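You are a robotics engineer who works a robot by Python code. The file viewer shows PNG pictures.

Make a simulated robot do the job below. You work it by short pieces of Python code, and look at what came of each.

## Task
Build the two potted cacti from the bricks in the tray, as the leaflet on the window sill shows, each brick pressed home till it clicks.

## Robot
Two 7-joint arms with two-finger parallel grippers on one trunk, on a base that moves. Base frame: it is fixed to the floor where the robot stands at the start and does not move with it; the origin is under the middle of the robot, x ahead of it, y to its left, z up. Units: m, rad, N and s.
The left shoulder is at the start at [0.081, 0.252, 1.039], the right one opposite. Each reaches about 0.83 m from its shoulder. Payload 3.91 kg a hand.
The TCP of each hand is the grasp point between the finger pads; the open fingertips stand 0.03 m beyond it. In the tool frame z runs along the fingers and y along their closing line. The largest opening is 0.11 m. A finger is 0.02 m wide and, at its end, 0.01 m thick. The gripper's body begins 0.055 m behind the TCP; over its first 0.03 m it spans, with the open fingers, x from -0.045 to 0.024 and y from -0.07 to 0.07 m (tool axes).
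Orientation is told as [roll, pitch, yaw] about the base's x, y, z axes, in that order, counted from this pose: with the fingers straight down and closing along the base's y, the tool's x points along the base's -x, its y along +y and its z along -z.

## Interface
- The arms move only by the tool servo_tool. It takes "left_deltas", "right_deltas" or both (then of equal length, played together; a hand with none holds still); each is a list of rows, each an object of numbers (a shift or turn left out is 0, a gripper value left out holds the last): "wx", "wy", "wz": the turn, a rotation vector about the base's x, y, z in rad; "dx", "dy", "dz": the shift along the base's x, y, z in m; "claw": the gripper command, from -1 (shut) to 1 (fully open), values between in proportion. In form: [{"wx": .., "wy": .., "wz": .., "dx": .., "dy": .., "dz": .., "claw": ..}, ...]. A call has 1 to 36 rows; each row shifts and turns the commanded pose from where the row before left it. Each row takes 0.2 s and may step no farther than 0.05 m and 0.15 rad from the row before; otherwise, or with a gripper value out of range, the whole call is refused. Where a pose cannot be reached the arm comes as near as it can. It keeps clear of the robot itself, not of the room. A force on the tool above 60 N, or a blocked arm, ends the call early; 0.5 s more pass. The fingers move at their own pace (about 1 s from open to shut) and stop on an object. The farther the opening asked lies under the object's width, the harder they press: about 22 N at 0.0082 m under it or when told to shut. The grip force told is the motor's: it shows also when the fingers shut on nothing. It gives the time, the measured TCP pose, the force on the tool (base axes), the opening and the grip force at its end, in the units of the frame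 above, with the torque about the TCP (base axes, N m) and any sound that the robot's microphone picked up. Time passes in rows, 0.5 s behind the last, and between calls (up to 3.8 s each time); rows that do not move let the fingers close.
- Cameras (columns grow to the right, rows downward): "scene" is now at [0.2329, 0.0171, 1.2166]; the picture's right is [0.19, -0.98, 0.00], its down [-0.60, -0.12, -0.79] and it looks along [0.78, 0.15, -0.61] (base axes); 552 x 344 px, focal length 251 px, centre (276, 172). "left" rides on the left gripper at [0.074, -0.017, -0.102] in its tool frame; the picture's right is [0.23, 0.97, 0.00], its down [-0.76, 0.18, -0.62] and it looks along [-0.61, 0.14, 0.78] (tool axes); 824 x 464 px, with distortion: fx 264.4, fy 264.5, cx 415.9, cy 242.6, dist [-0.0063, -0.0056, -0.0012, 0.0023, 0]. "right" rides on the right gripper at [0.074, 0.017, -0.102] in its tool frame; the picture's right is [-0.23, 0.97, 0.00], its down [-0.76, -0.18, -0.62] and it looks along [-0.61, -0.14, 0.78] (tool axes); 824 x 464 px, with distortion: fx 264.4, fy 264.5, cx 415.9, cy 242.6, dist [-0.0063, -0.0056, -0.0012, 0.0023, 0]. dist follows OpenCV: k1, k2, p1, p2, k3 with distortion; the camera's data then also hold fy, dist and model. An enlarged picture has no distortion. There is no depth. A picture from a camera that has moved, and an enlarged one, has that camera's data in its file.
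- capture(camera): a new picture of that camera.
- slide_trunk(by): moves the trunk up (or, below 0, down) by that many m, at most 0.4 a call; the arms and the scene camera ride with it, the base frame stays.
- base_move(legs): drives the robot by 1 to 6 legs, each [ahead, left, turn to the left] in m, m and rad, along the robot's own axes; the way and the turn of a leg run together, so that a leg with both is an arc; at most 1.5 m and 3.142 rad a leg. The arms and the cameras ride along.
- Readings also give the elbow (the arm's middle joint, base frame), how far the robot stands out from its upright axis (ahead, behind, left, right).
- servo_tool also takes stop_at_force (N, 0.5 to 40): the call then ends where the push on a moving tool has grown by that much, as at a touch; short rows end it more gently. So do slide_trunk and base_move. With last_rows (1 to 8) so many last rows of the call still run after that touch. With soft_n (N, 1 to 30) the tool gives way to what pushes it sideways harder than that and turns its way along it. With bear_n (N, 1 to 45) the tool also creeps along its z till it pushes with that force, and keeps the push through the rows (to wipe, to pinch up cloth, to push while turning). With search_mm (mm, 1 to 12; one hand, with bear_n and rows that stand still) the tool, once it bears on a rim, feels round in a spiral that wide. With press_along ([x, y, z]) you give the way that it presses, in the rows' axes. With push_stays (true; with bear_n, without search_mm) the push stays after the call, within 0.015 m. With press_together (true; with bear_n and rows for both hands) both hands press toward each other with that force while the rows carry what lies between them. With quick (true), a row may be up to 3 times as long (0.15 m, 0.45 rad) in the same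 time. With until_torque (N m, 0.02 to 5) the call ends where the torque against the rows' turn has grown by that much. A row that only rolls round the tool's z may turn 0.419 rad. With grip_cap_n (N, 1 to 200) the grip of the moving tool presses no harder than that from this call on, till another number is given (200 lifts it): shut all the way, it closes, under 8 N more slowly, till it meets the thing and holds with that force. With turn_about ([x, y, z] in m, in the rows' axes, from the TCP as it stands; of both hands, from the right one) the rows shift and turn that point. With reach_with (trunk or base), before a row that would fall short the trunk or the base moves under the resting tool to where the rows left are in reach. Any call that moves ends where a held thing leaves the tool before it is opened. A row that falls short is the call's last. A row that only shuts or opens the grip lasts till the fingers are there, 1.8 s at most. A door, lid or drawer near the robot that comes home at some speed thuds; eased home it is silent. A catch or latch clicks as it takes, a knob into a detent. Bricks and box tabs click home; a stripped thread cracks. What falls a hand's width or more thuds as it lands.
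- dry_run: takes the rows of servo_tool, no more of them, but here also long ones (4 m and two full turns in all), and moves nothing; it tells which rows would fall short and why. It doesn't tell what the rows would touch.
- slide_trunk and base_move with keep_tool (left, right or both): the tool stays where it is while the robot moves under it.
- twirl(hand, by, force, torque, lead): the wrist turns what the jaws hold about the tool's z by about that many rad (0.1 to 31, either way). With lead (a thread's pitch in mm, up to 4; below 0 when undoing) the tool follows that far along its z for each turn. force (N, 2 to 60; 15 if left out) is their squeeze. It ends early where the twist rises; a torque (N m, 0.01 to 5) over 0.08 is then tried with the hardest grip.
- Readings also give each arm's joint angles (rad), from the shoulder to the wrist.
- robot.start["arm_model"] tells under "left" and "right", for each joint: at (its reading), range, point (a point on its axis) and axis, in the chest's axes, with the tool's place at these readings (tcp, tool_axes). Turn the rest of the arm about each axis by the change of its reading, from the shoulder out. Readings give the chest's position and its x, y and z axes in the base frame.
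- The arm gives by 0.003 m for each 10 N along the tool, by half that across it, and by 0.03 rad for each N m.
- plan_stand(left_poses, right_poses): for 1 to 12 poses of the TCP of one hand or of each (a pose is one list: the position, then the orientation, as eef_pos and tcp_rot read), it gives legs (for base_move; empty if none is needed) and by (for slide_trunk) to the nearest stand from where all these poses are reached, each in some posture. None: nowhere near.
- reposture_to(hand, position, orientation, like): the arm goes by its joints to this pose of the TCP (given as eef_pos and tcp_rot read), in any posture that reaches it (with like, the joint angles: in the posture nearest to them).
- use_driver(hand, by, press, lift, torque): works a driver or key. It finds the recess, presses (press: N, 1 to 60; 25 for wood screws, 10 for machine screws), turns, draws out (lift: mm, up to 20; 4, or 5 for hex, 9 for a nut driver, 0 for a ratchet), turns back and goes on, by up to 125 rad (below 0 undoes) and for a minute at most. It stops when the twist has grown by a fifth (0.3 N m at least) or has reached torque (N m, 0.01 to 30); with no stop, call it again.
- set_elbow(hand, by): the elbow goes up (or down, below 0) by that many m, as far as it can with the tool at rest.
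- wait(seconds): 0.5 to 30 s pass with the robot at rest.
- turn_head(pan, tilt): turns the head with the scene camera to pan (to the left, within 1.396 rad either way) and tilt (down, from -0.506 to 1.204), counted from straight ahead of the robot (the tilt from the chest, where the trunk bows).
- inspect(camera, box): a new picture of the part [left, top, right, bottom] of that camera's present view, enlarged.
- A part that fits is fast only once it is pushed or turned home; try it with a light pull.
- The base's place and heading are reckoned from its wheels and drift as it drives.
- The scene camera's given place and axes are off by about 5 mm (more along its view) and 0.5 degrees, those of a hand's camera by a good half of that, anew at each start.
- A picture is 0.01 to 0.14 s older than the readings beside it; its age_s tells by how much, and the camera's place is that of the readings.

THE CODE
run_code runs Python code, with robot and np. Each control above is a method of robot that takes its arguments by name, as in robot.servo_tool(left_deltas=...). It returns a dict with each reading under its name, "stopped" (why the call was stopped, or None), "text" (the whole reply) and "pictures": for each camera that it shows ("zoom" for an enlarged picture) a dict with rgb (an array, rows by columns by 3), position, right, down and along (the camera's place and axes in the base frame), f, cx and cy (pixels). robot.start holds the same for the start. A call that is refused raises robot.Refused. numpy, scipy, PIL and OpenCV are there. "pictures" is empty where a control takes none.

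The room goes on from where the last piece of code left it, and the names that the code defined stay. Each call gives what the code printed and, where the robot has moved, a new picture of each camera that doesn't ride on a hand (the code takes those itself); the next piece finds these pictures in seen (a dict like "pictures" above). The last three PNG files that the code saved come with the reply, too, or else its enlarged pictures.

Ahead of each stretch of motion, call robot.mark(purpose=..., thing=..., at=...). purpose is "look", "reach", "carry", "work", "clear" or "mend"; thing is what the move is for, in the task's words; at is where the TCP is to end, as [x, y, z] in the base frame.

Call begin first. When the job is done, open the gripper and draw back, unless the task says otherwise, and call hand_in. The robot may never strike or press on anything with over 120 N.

Request:
begin()

```text
The code runs in /workdir/runs/start0.
clock: 0.0
left_eef_pos: [0.5569, 0.2431, 1.0241]
left_tcp_rot: [0.001, -0.001, 0.001]
left_contact_force: [0.3, 0.5, 0.1]
left_ft_torque: [0.0, -0.04, -0.03]
left_width: 0.1098
left_grasp_force: 0.1
left_joint angles: [2.274, 0.667, -1.208, 1.506, -1.499, 2.011, -2.269]
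left_elbow: [0.3559, 0.4353, 1.0808]
right_eef_pos: [0.3867, -0.1919, 1.003]
right_tcp_rot: [0.0, 0.002, -0.001]
right_contact_force: [-0.4, -0.2, 0.7]
right_ft_torque: [-0.01, 0.0, -0.03]
right_width: 0.1099
right_grasp_force: 0.0
right_joint angles: [2.15, 0.761, -1.021, 2.189, -1.239, 2.011, -1.642]
right_elbow: [0.3396, -0.4584, 1.0534]
trunk travel left (down, up): [-0.3, 0.214]
robot x, y, heading: [-0.0001, 0.0003, -0.003]
stands out: [0.61, 0.316, 0.514, 0.539]
chest position: [0.063, -0.0008, 1.0503]
chest axes: [[0.8328, 0.0, -0.5536], [0.0, 1.0, 0.0], [0.5536, 0.0, 0.8328]]
head pan, tilt: [0.192, 0.656]
at 0 s; pictures: scene
```

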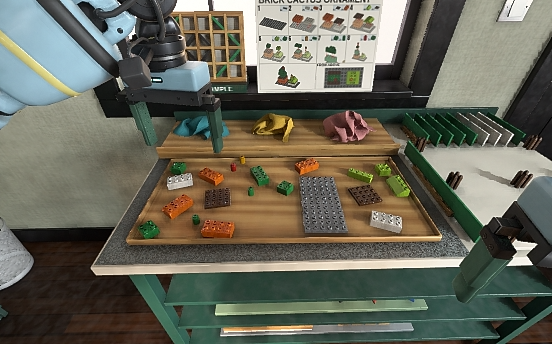

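```python
import numpy as np, cv2
from PIL import Image
print(robot.start.keys())
print({k:(v if k not in('pictures','text') else None) for k,v in robot.start.items()})
p=robot.start['pictures']['scene']
print({k:v for k,v in p.items() if k!='rgb'})
r=robot.inspect(camera='scene',box=[250,0,385,95])
z=r['pictures']['zoom']; print(z['rgb'].shape,{k:v for k,v in z.items() if k!='rgb'})
Image.fromarray(z['rgb']).save('leaf.png')
r=robot.inspect(camera='scene',box=[120,145,290,255])
Image.fromarray(r['pictures']['zoom']['rgb']).save('trayL.png')
r=robot.inspect(camera='scene',box=[270,145,450,255])
Image.fromarray(r['pictures']['zoom']['rgb']).save('trayR.png')
```

```text
dict_keys(['stopped', 'text', 'clock', 'left_eef_pos', 'left_tcp_rot', 'left_contact_force', 'left_ft_torque', 'left_width', 'left_grasp_force', 'left_joint angles', 'left_elbow', 'right_eef_pos', 'right_tcp_rot', 'right_contact_force', 'right_ft_torque', 'right_width', 'right_grasp_force', 'right_joint angles', 'right_elbow', 'trunk travel left (down, up)', 'robot x, y, heading', 'stands out', 'chest position', 'chest axes', 'head pan, tilt', 'pictures', 'arm_model'])
{'stopped': None, 'text': None, 'clock': 0.0, 'left_eef_pos': [0.5569, 0.2431, 1.0241], 'left_tcp_rot': [0.001, -0.001, 0.001], 'left_contact_force': [0.3, 0.5, 0.1], 'left_ft_torque': [0.0, -0.04, -0.03], 'left_width': 0.1098, 'left_grasp_force': 0.1, 'left_joint angles': [2.274, 0.667, -1.208, 1.506, -1.499, 2.011, -2.269], 'left_elbow': [0.3559, 0.4353, 1.0808], 'right_eef_pos': [0.3867, -0.1919, 1.003], 'right_tcp_rot': [0.0, 0.002, -0.001], 'right_contact_force': [-0.4, -0.2, 0.7], 'right_ft_torque': [-0.01, 0.0, -0.03], 'right_width': 0.1099, 'right_grasp_force': 0.0, 'right_joint angles': [2.15, 0.761, -1.021, 2.189, -1.239, 2.011, -1.642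], 'right_elbow': [0.3396, -0.4584, 1.0534], 'trunk travel left (down, up)': [-0.3, 0.214], 'robot x, y, heading': [-0.0001, 0.0003, -0.003], 'stands out': [0.61, 0.316, 0.514, 0.539], 'chest position': [0.063, -0.0008, 1.0503], 'chest axes': [[0.8328, 0.0, -0.5536], [0.0, 1.0, 0.0], [0.5536, 0.0, 0.8328]], 'head pan, tilt': [0.192, 0.656], 'pictures': None, 'arm_model': {'left': {'at': [2.27399, 0.66759, -1.20812, 1.50692, -1.49941, 2.00992, -2.26875], 'range': [[-1.15192, 2.96706], [-0.40143, 2.56563], [-2.56563, 2.56563], [0.03491, 2.51327], [-2.86234, 2.86234], [-2.00713, 2.00713], [-3.00197, 3.00197]], 'point': [[0.02, 0.182, 0.0], [0.02, 0.252, 0.0], [0.0798, 0.3138, 0.0507], [0.2257, 0.436, 0.1884], [0.2678, 0.3878, 0.2688], [0.32, 0.243, 0.41], [0.3504, 0.243, 0.3642]], 'axis': [[0.0, -1.0, 0.0], [-0.6466, 0.0, 0.7628], [-0.5991, -0.6191, -0.5078], [0.7721, -0.2786, -0.5712], [-0.2499, 0.6933, -0.676], [0.6379, 0.6431, 0.4237], [-0.5531, -0.0003, 0.8331]], 'slides': [False, False, False, False, False, False, False], 'tcp': [0.4251, 0.243, 0.2517], 'tool_axes': [[-0.8331, -0.0005, -0.5531], [-0.0006, 1.0, 0.0], [0.5531, 0.0003, -0.8331]]}, 'right': {'at': [2.14937, 0.76184, -1.02154, 2.18812, -1.23918, 2.00992, -1.64218], 'range': [[-1.15192, 2.96706], [-0.40143, 2.56563], [-2.56563, 2.56563], [0.03491, 2.51327], [-2.86234, 2.86234], [-2.00713, 2.00713], [-3.00197, 3.00197]], 'point': [[0.02, -0.182, 0.0], [0.02, -0.252, 0.0], [0.0805, -0.3209, 0.0395], [0.2278, -0.4632, 0.1545], [0.2284, -0.3806, 0.2156], [0.1905, -0.192, 0.2971], [0.2209, -0.192, 0.2513]], 'axis': [[0.0, -1.0, 0.0], [0.5469, 0.0, -0.8372], [0.6058, -0.6902, 0.3957], [-0.7681, -0.3778, 0.517], [-0.1816, 0.9028, 0.3898], [-0.8306, 0.0713, -0.5522], [0.5536, 0.0, -0.8328]], 'slides': [False, False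, False, False, False, False, False], 'tcp': [0.2957, -0.192, 0.1388], 'tool_axes': [[-0.8328, -0.0001, -0.5536], [-0.0001, 1.0, -0.0001], [0.5536, 0.0, -0.8328]]}}}
{'position': array([0.2329, 0.0171, 1.2166]), 'right': array([ 0.1912, -0.9816,  0.    ]), 'down': array([-0.5992, -0.1167, -0.7921]), 'along': array([ 0.7775,  0.1514, -0.6104]), 'f': 250.9, 'cx': 276.0, 'cy': 172.0, 'age_s': 0.099}
(344, 552, 3) {'position': array([0.2329, 0.0171, 1.2166]), 'right': array([ 0.1912, -0.9816,  0.    ]), 'down': array([-0.5992, -0.1167, -0.7921]), 'along': array([ 0.7775,  0.1514, -0.6104]), 'f': 908.5, 'cx': 125.7, 'cy': 622.8, 'age_s': 0.099}
at 0 s; pictures: leaf.png, trayL.png, trayR.png
```

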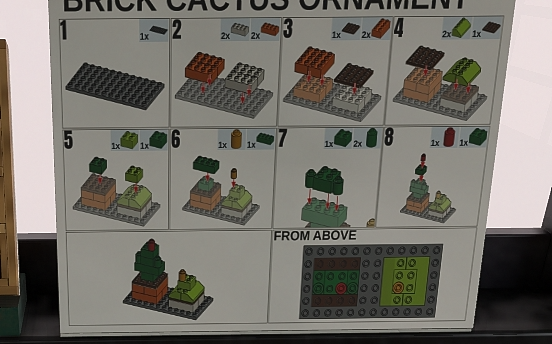

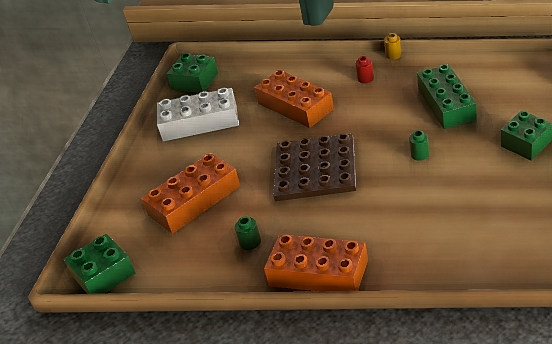

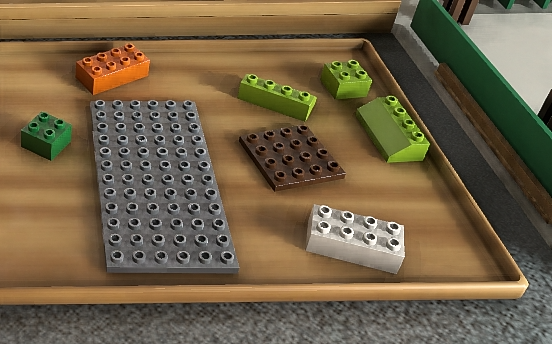

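```python
def zoom(cam,box,name=None,s=2):
    r=robot.inspect(camera=cam,box=box)
    z=r['pictures']['zoom']
    if name:
        im=Image.fromarray(z['rgb']); im.resize((int(im.width*s),int(im.height*s)),Image.LANCZOS).save(name)
    return z
# leaflet zoom: f=908.5; px = 276+(u-125.7)/3.621 ; py=172+(v-622.8)/3.621
zoom('scene',[255,2,319,38],'a.png',2.5)
zoom('scene',[315,2,379,38],'b.png',2.5)
zoom('scene',[255,33,319,66],'c.png',2.5)
```

```text
at 0 s; pictures: a.png, b.png, c.png
```

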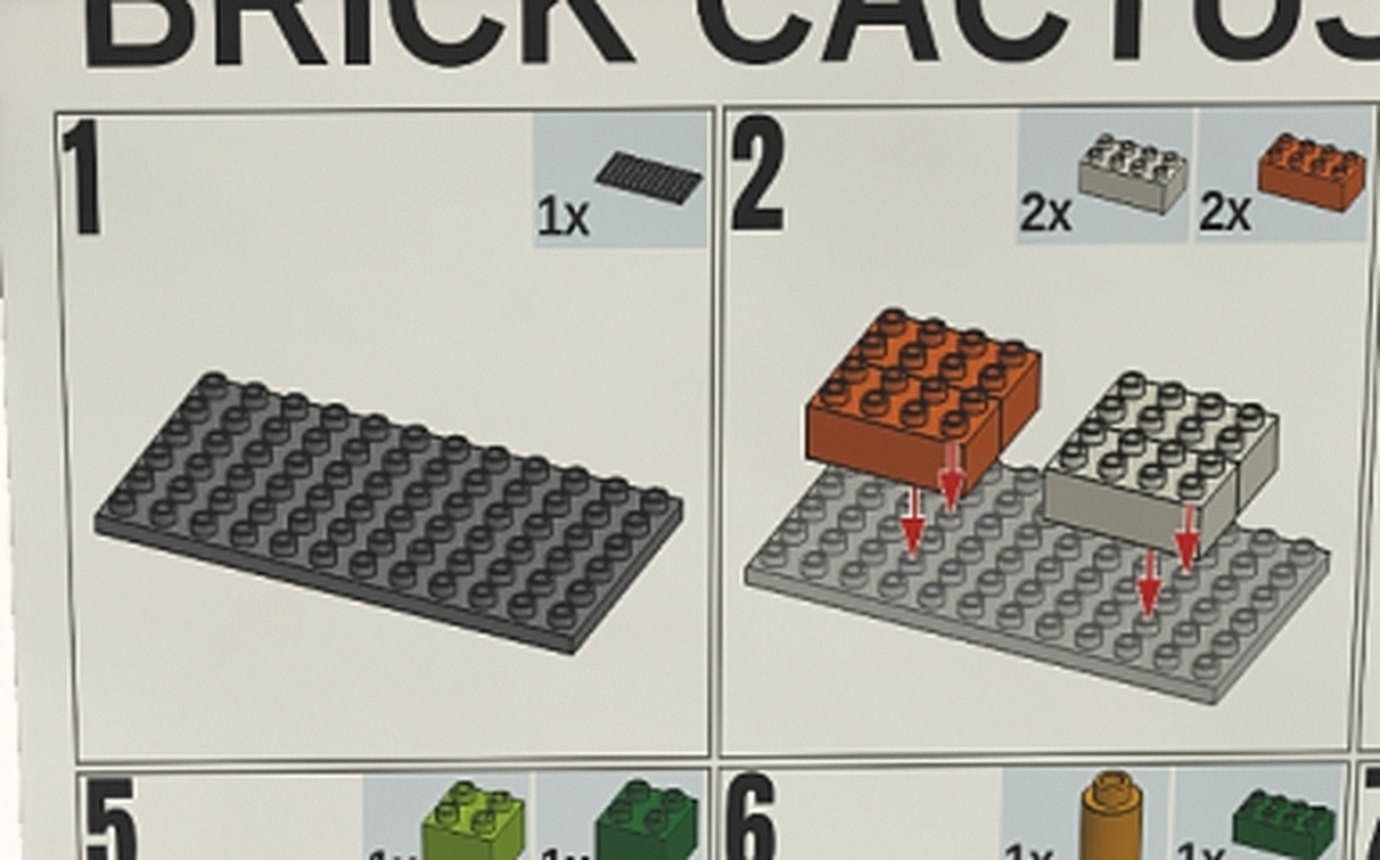

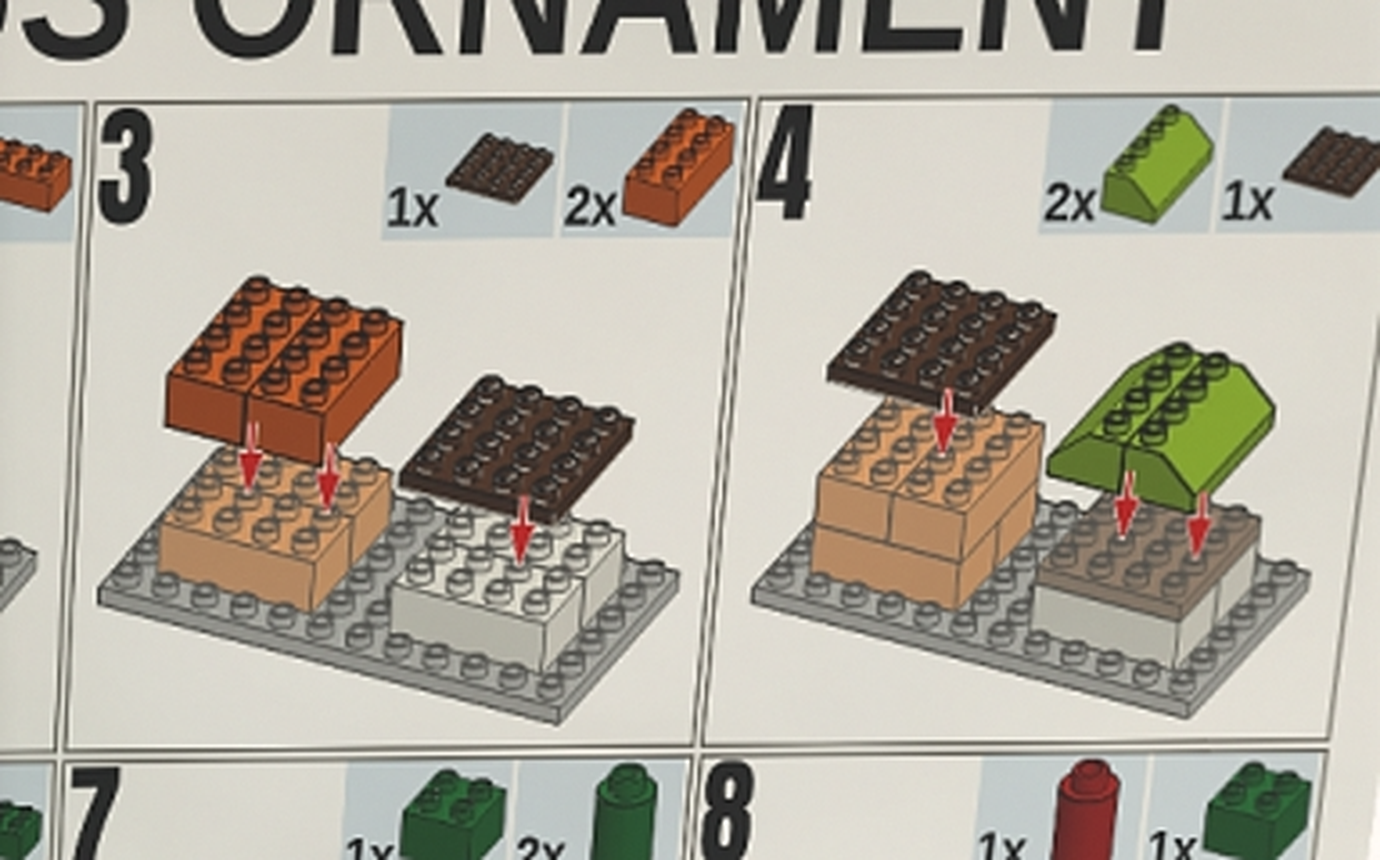

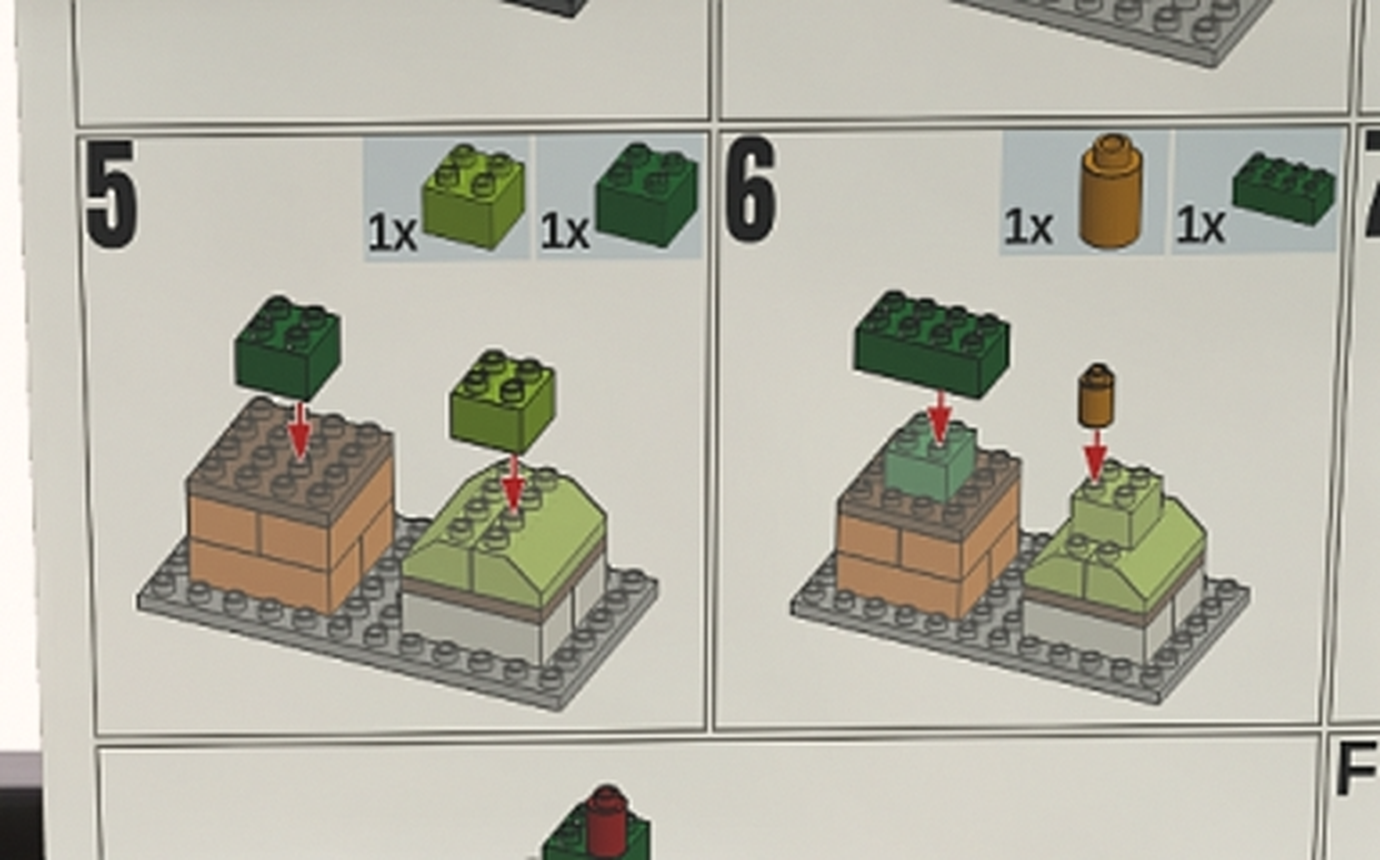

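```python
zoom('scene',[315,33,379,66],'a.png',2.5)
zoom('scene',[262,62,314,92],'b.png',2.5)
zoom('scene',[315,62,372,92],'c.png',2.5)
```

```text
at 0 s; pictures: a.png, b.png, c.png
```

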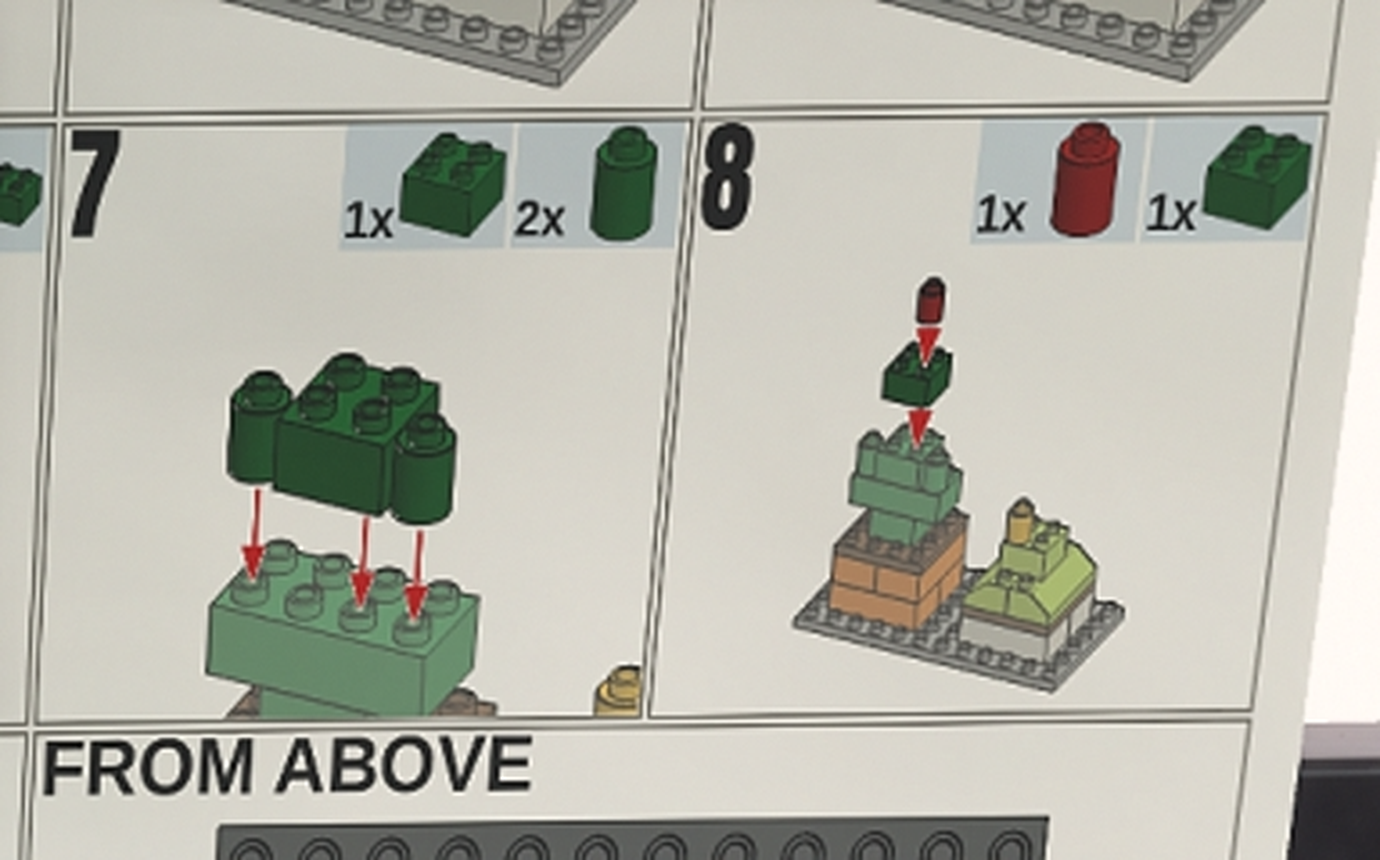

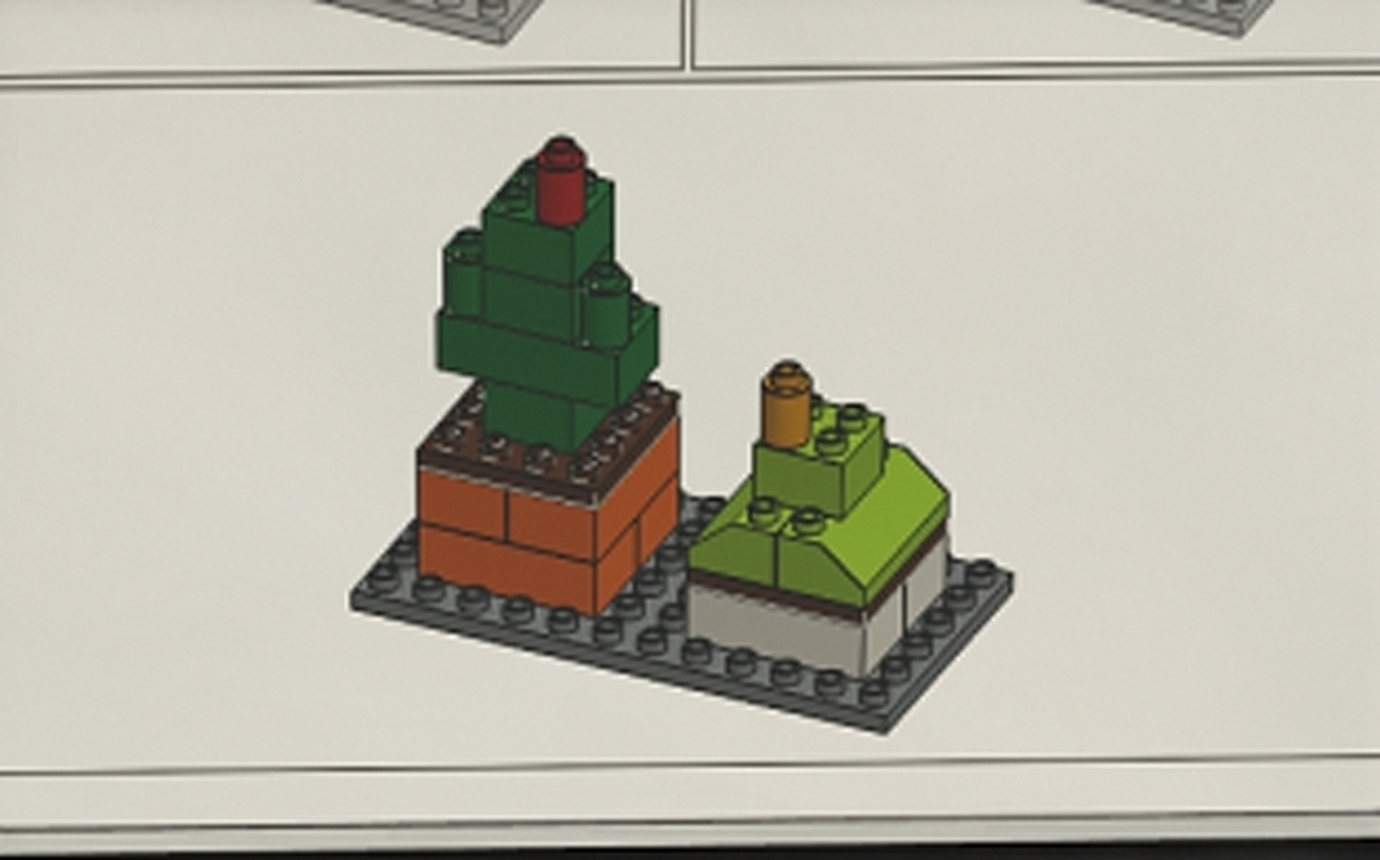

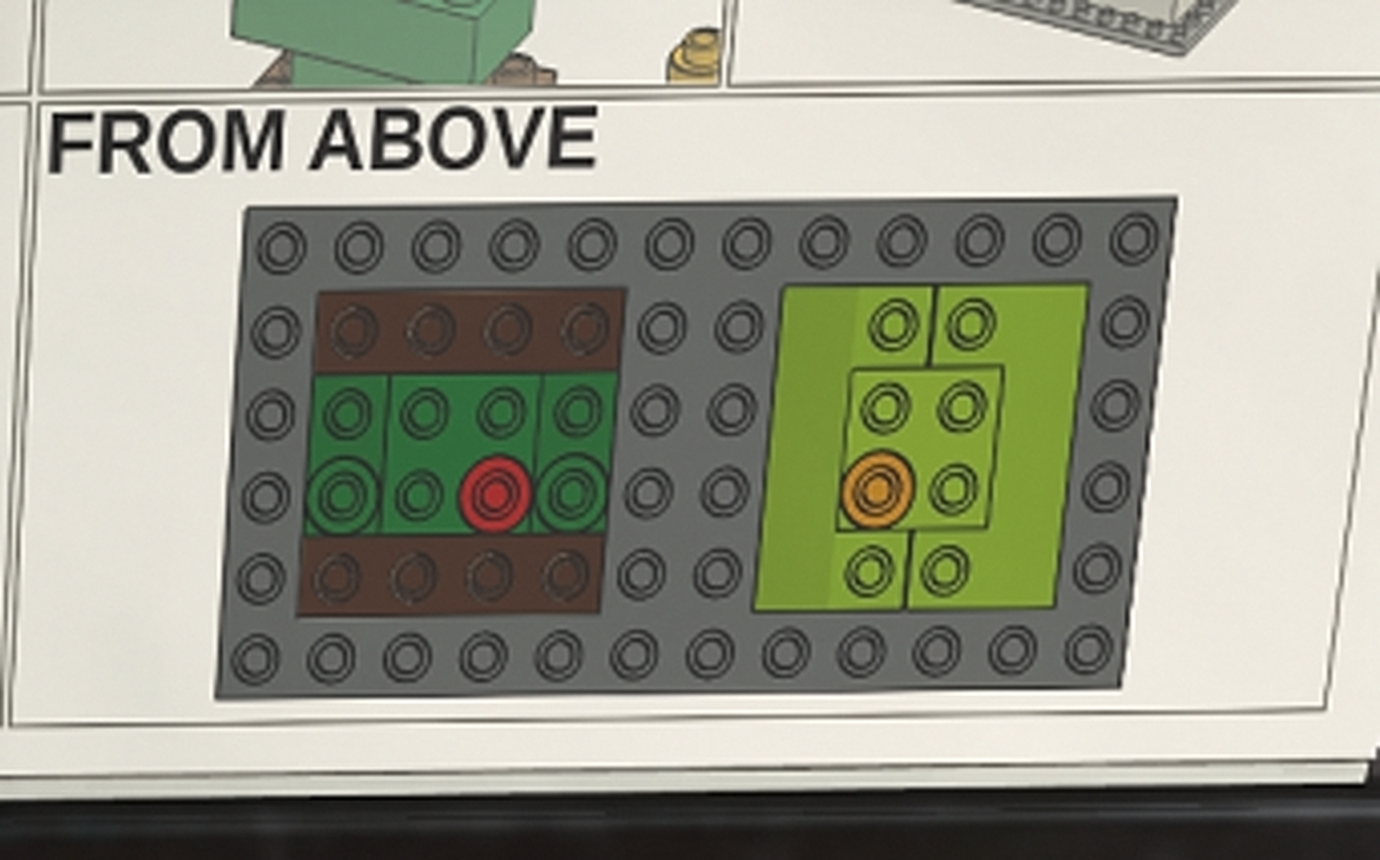

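```python
L=robot.capture(camera='left'); R=robot.capture(camera='right')
print(L['text'])
pl=L['pictures']['left']; pr=R['pictures']['right']
print({k:v for k,v in pl.items() if k!='rgb'});print({k:v for k,v in pr.items() if k!='rgb'})
Image.fromarray(pl['rgb']).resize((1648,928),Image.LANCZOS).save('a.png');Image.fromarray(pr['rgb']).resize((1648,928),Image.LANCZOS).save('b.png')
S=robot.capture(camera='scene')['pictures']['scene']
Image.fromarray(S['rgb']).resize((1656,1032),Image.LANCZOS).save('c.png')
```

```text
taken
{'position': array([0.4834, 0.2253, 1.1275]), 'right': array([-0.2279,  0.9737,  0.0012]), 'down': array([0.7627, 0.1777, 0.6218]), 'along': array([ 0.6053,  0.1426, -0.7832]), 'f': 264.4, 'cx': 415.9, 'cy': 242.6, 'fy': 264.5, 'dist': array([-0.0063, -0.0056, -0.0012,  0.0023,  0.    ]), 'model': 'radial', 'age_s': 0.11}
{'position': array([ 0.3122, -0.1757,  1.1043]), 'right': array([ 2.275e-01,  9.738e-01, -2.000e-04]), 'down': array([ 0.7615, -0.1778,  0.6233]), 'along': array([ 0.6069, -0.142 , -0.782 ]), 'f': 264.4, 'cx': 415.9, 'cy': 242.6, 'fy': 264.5, 'dist': array([-0.0063, -0.0056, -0.0012,  0.0023,  0.    ]), 'model': 'radial', 'age_s': 0.121}
at 0 s; pictures: a.png, b.png, c.png
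```

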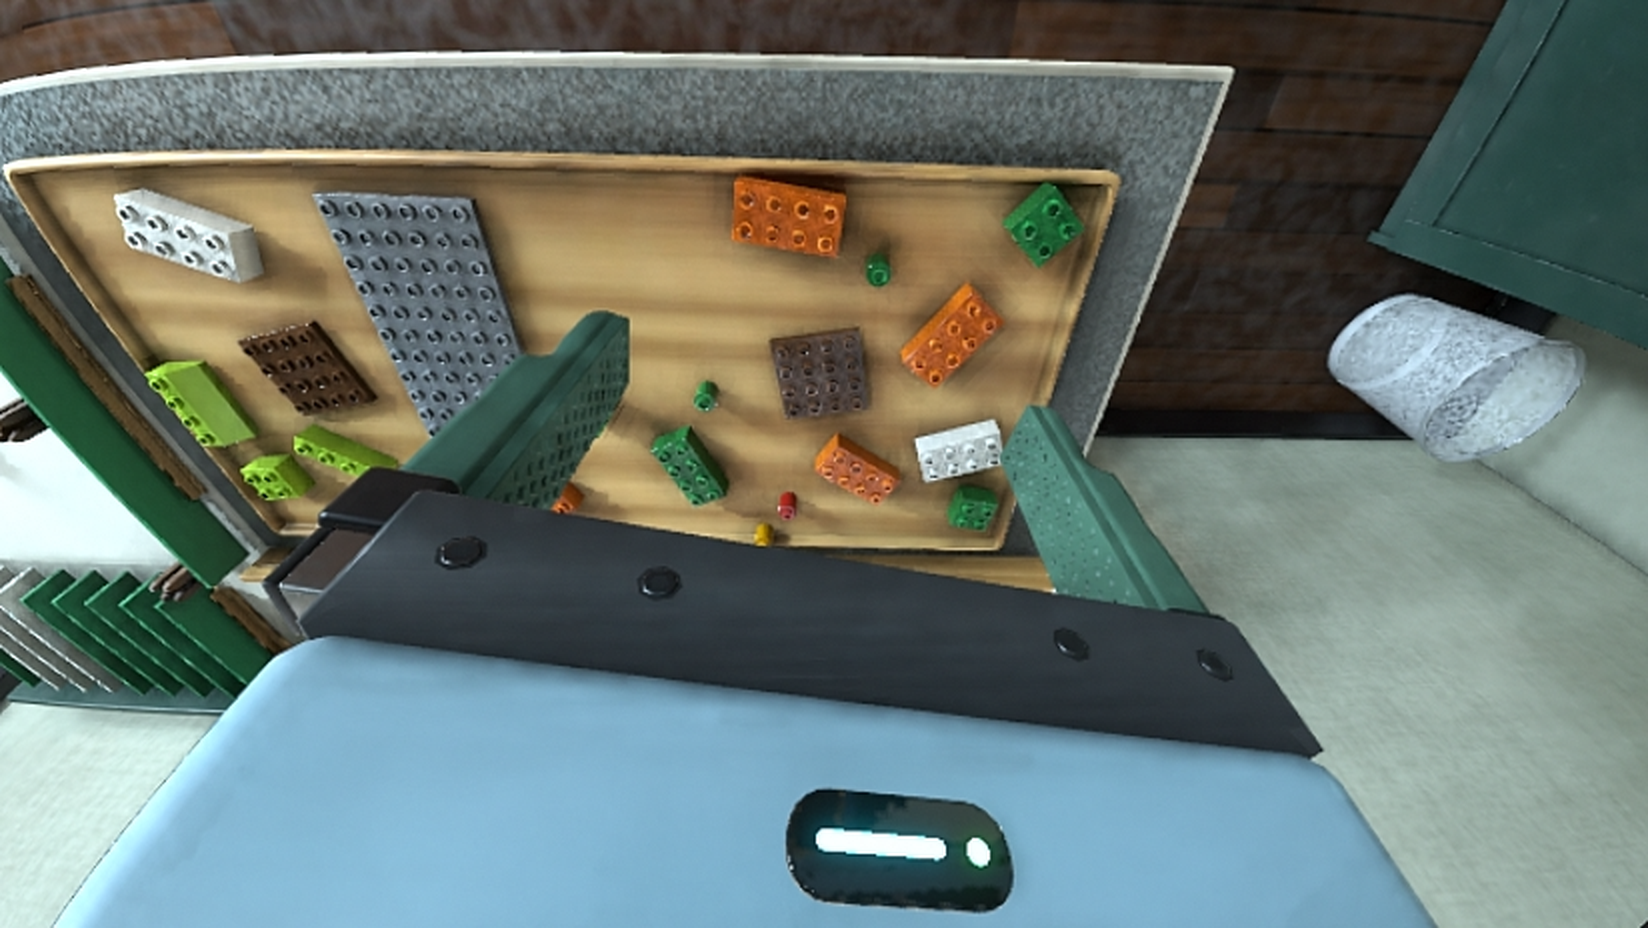

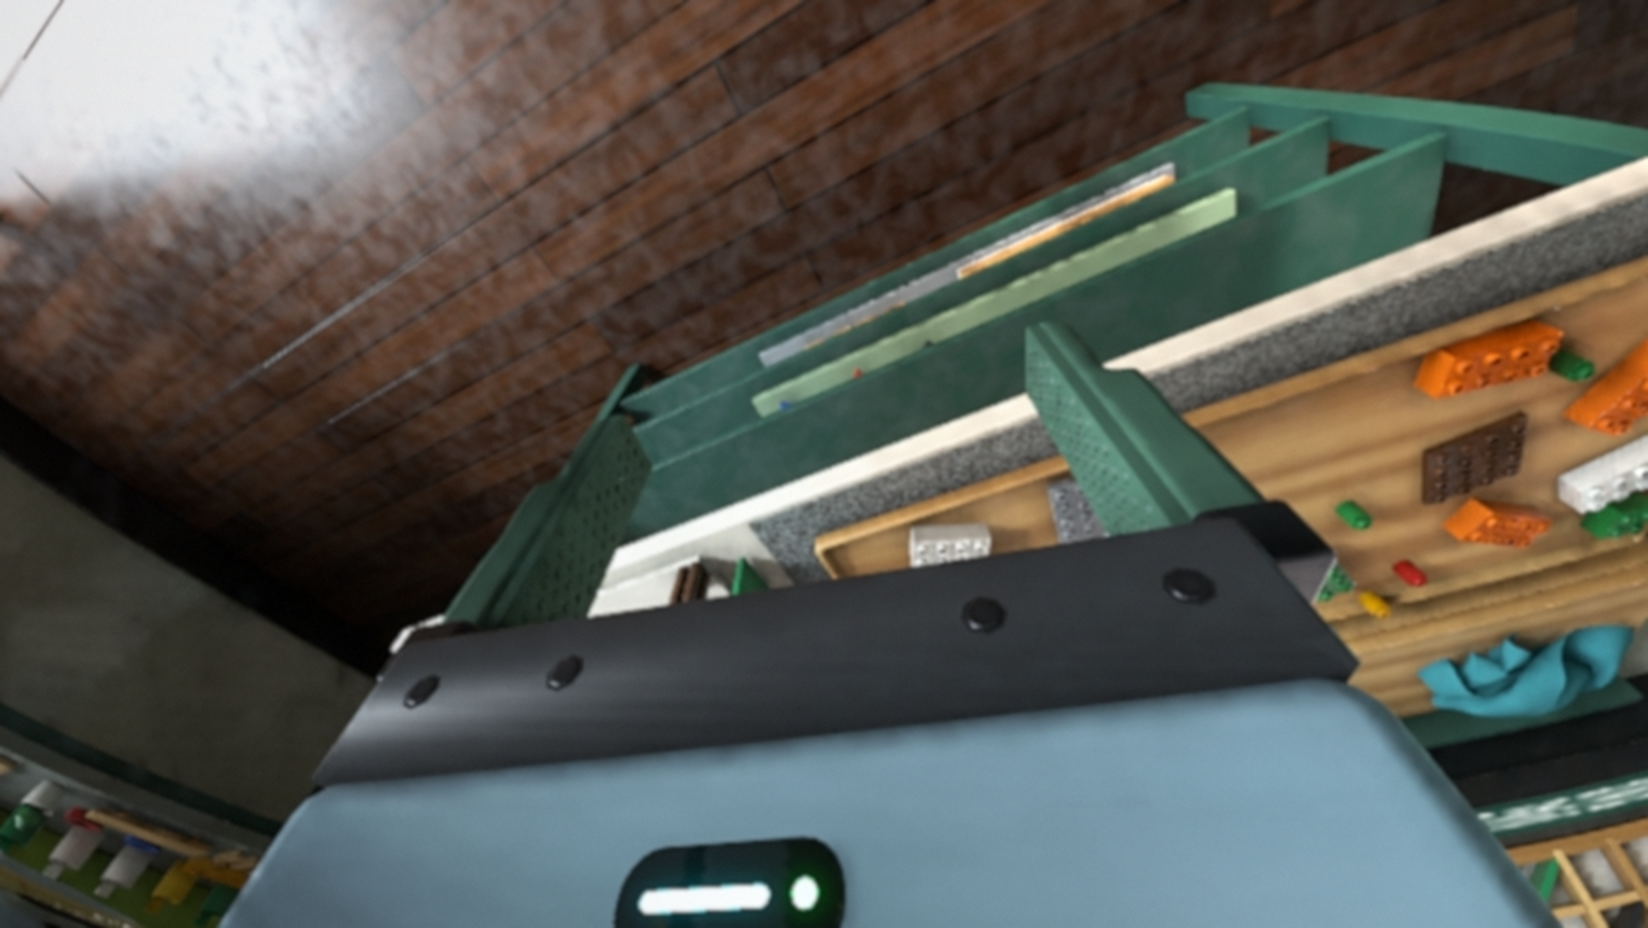

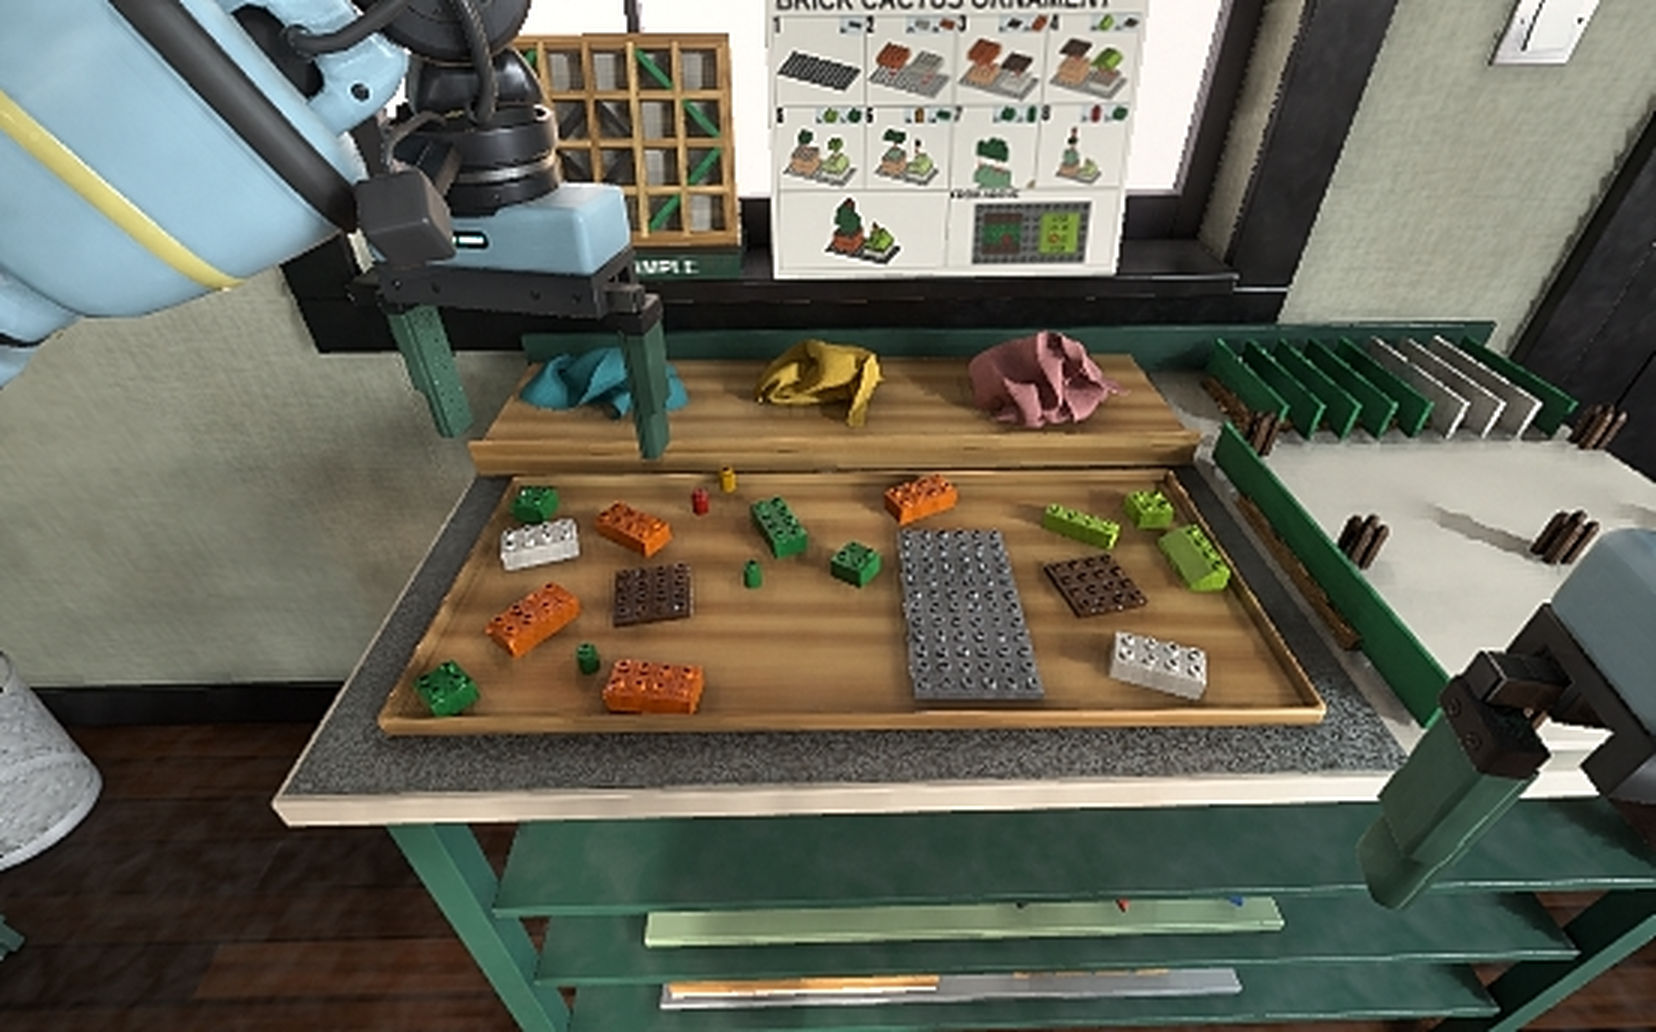

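```python
def ray(p,u,v):
    u=np.asarray(u,float);v=np.asarray(v,float)
    x=(u-p['cx'])/p['f']; y=(v-p['cy'])/p.get('fy',p['f'])
    if 'dist' in p and p['dist'] is not None:
        K=np.array([[p['f'],0,p['cx']],[0,p['fy'],p['cy']],[0,0,1]])
        q=cv2.undistortPoints(np.stack([u,v],-1).reshape(-1,1,2),K,np.array(p['dist'])).reshape(u.shape+(2,))
        x=q[...,0];y=q[...,1]
    d=x[...,None]*p['right']+y[...,None]*p['down']+p['along']
    return d
def onz(p,u,v,z):
    d=ray(p,u,v); t=(z-p['position'][2])/d[...,2]
    return p['position']+d*t[...,None]
def proj(p,X):
    X=np.asarray(X,float)-p['position']
    x=X@p['right'];y=X@p['down'];z=X@p['along']
    x=x/z;y=y/z
    if 'dist' in p and p['dist'] is not None:
        k1,k2,p1,p2,k3=p['dist'];r2=x*x+y*y;s=1+k1*r2+k2*r2*r2
        x,y=x*s+2*p1*x*y+p2*(r2+2*x*x),y*s+p1*(r2+2*y*y)+2*p2*x*y
    return np.stack([x*p['f']+p['cx'],y*p.get('fy',p['f'])+p['cy']],-1)
def tri(obs):
    A=np.zeros((3,3));b=np.zeros(3)
    for p,u,v in obs:
        d=ray(p,u,v);d/=np.linalg.norm(d);M=np.eye(3)-np.outer(d,d);A+=M;b+=M@p['position']
    X=np.linalg.solve(A,b)
    return X,[np.round(proj(p,X)-[u,v],1) for p,u,v in obs]
for nm,a,b in [('red',(700/3,493/3),(787/2,512/2)),('green',(752/3,563/3),(705/2,400/2)),('green2',(587/3,647/3),(878/2,270/2)),('platecorner',(1043/3,695/3),(314/2,195/2))]:
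    print(nm,tri([(S,*a),(pl,*b)]))
zs=zoom('scene',[280,170,375,238],'a.png',2.5)
zl=zoom('left',[145,85,285,225],'b.png',2)
print({k:v for k,v in zl.items() if k!='rgb'},zl['rgb'].shape)
```

```text
red (array([0.78870057, 0.25466102, 0.78604747]), [array([-0.9,  0.9]), array([-1.6,  1.5])])
green (array([0.69267675, 0.17626385, 0.79056931]), [array([-1.4,  1.3]), array([-2.5,  2.2])])
green2 (array([0.5747747 , 0.27155401, 0.79485986]), [array([-2. ,  0.8]), array([-3.5,  1.8])])
platecorner (array([ 0.61247525, -0.06842349,  0.77410978]), [array([-0.6,  0.8]), array([-1.3,  1.2])])
{'position': array([0.4834, 0.2253, 1.1275]), 'right': array([-0.2279,  0.9737,  0.0012]), 'down': array([0.7627, 0.1777, 0.6218]), 'along': array([ 0.6053,  0.1426, -0.7832]), 'f': 846.9, 'cx': 1069.0, 'cy': 515.9, 'age_s': 0.11} (460, 824, 3)
at 0 s; pictures: a.png, b.png
```

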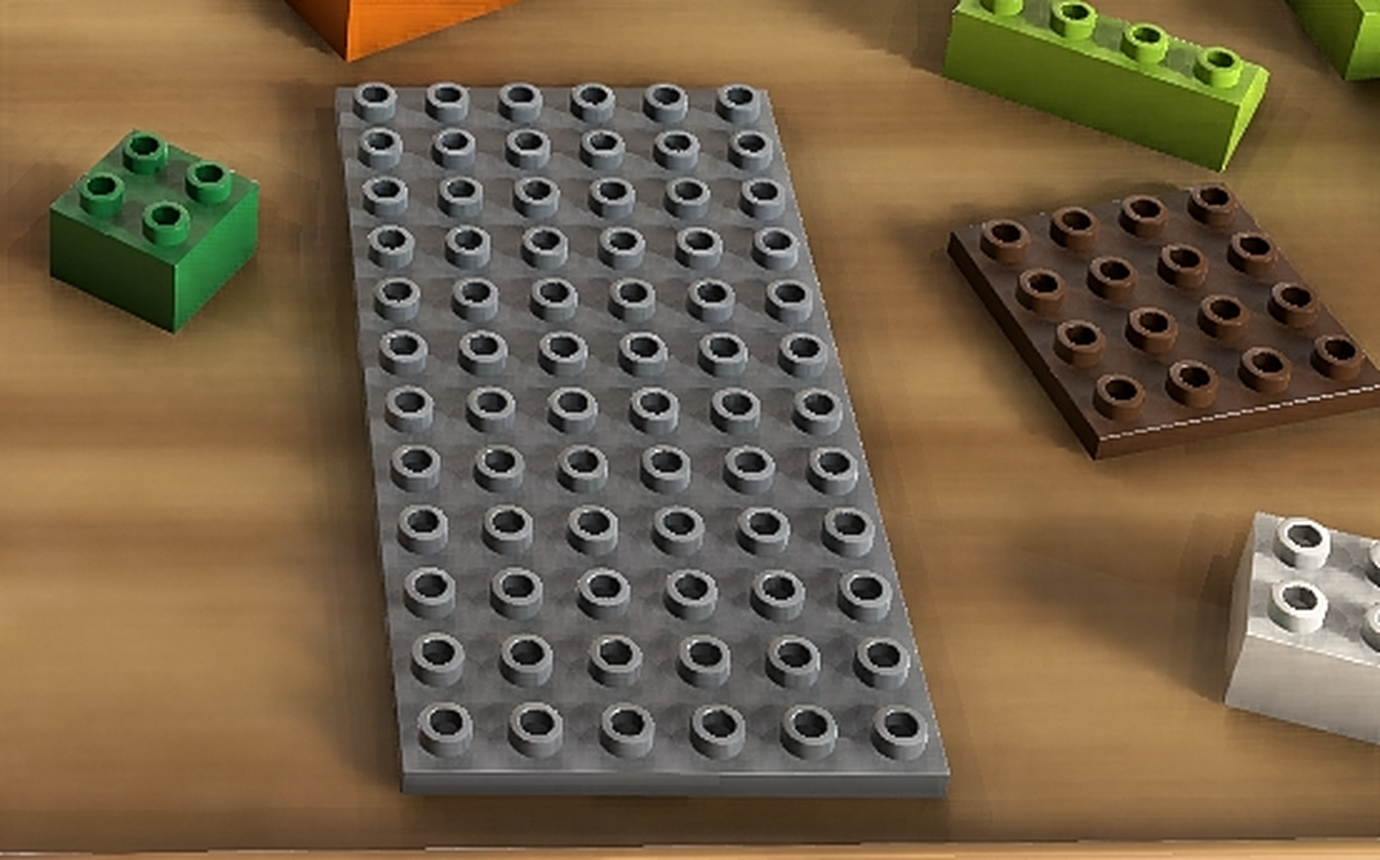

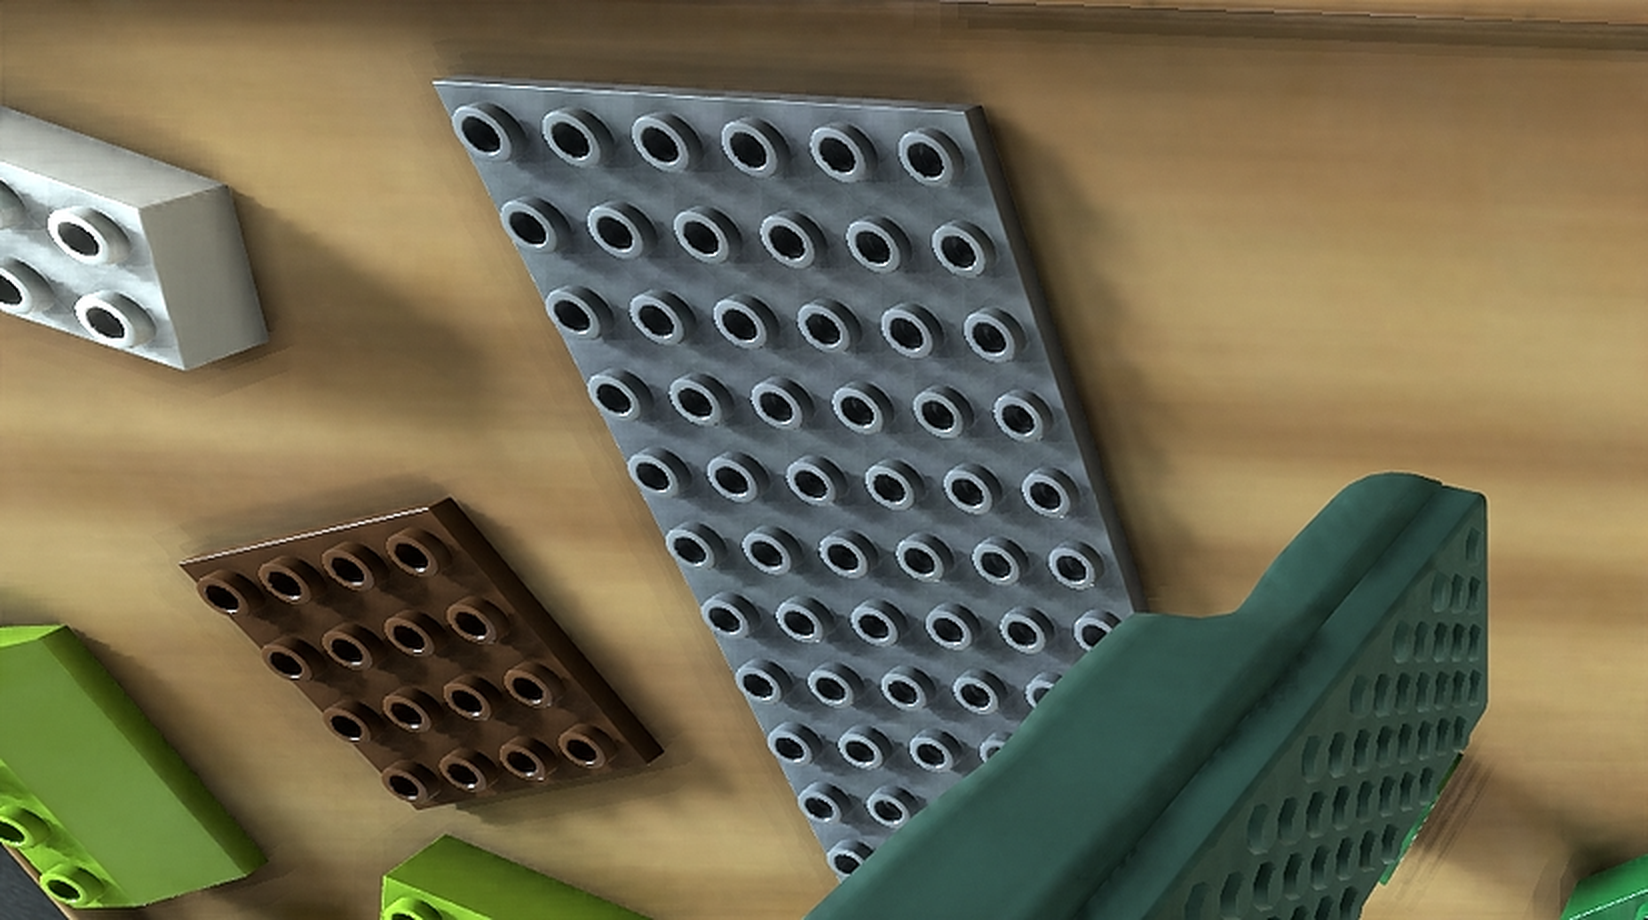

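```python
from scipy.spatial.transform import Rotation as Rot
from scipy.optimize import least_squares
from scipy import ndimage as ndi
def ortho(p,c,z,half,res):
    hx,hy=(half,half) if np.isscalar(half) else half
    nx=int(round(hx/res));ny=int(round(hy/res))
    # rows: -x (top = far), cols: -y (right = robot's right)
    gx=c[0]-np.arange(-nx,nx+1)*res; gy=c[1]-np.arange(-ny,ny+1)*res
    X=np.stack(list(np.meshgrid(gx,gy,indexing='ij'))+[np.full((2*nx+1,2*ny+1),z)],-1)
    uv=proj(p,X).astype(np.float32)+PXOFF
    return cv2.remap(p['rgb'],uv[...,0],uv[...,1],cv2.INTER_CUBIC,borderValue=0),gx,gy
PXOFF=-0.5
# plate corner studs by hand
cs=np.array([[374,96],[737,96],[898,723],[446,722]])/2.5
obj=np.array([[11,5,0],[11,0,0],[0,0,0],[0,5,0]],float)*0.016
def pnp(p,obj,uv,x0):
    def f(q):
        c,s=np.cos(q[3]),np.sin(q[3]);X=obj@np.array([[c,s,0],[-s,c,0],[0,0,1]])+q[:3]
        return (proj(p,X)-uv).ravel()
    r=least_squares(f,x0,x_scale=[.001,.001,.001,.01]);return r.x,np.round(r.fun,2)
print(pnp(zs,obj,cs,[.62,-.06,.78,0.2]))
cl=np.array([[480,133],[925,160],[1071,567],[688,549],[817,806]])/2
objl=np.array([[0,0,0],[0,5,0],[5,5,0],[5,0,0],[9,0,0]],float)*0.016
print(pnp(zl,objl,cl,[.62,-.06,.78,0.2]))
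print(tri([(zs,*cs[2]),(zl,*cl[0])]),tri([(zs,*cs[3]),(zl,*cl[1])]))
o,_,_=ortho(zl,[0.68,-0.0],0.785,0.1,0.0002);Image.fromarray(o).save('a.png')
o,_,_=ortho(zs,[0.7,-0.0],0.785,0.11,0.0002);Image.fromarray(o).save('b.png')
```

```text
(array([ 0.6236539 , -0.0615875 ,  0.77679517,  0.18142288]), array([-0.23, -0.31, -0.2 ,  0.68,  0.47,  0.43, -0.13, -0.72]))
(array([ 0.6157507 , -0.05737398,  0.77909717,  0.175648  ]), array([ 0.66, -0.02, -0.1 , -0.62, -0.64,  0.38,  0.07, -0.19, -0.1 ,
        0.61]))
(array([ 0.6176124 , -0.05919132,  0.78038907]), [array([-3.5,  4.9]), array([-5.7,  4.9])]) (array([0.60456115, 0.0185155 , 0.77828311]), [array([-4.1,  4.7]), array([-5.6,  5. ])])
at 0 s; pictures: a.png, b.png
```

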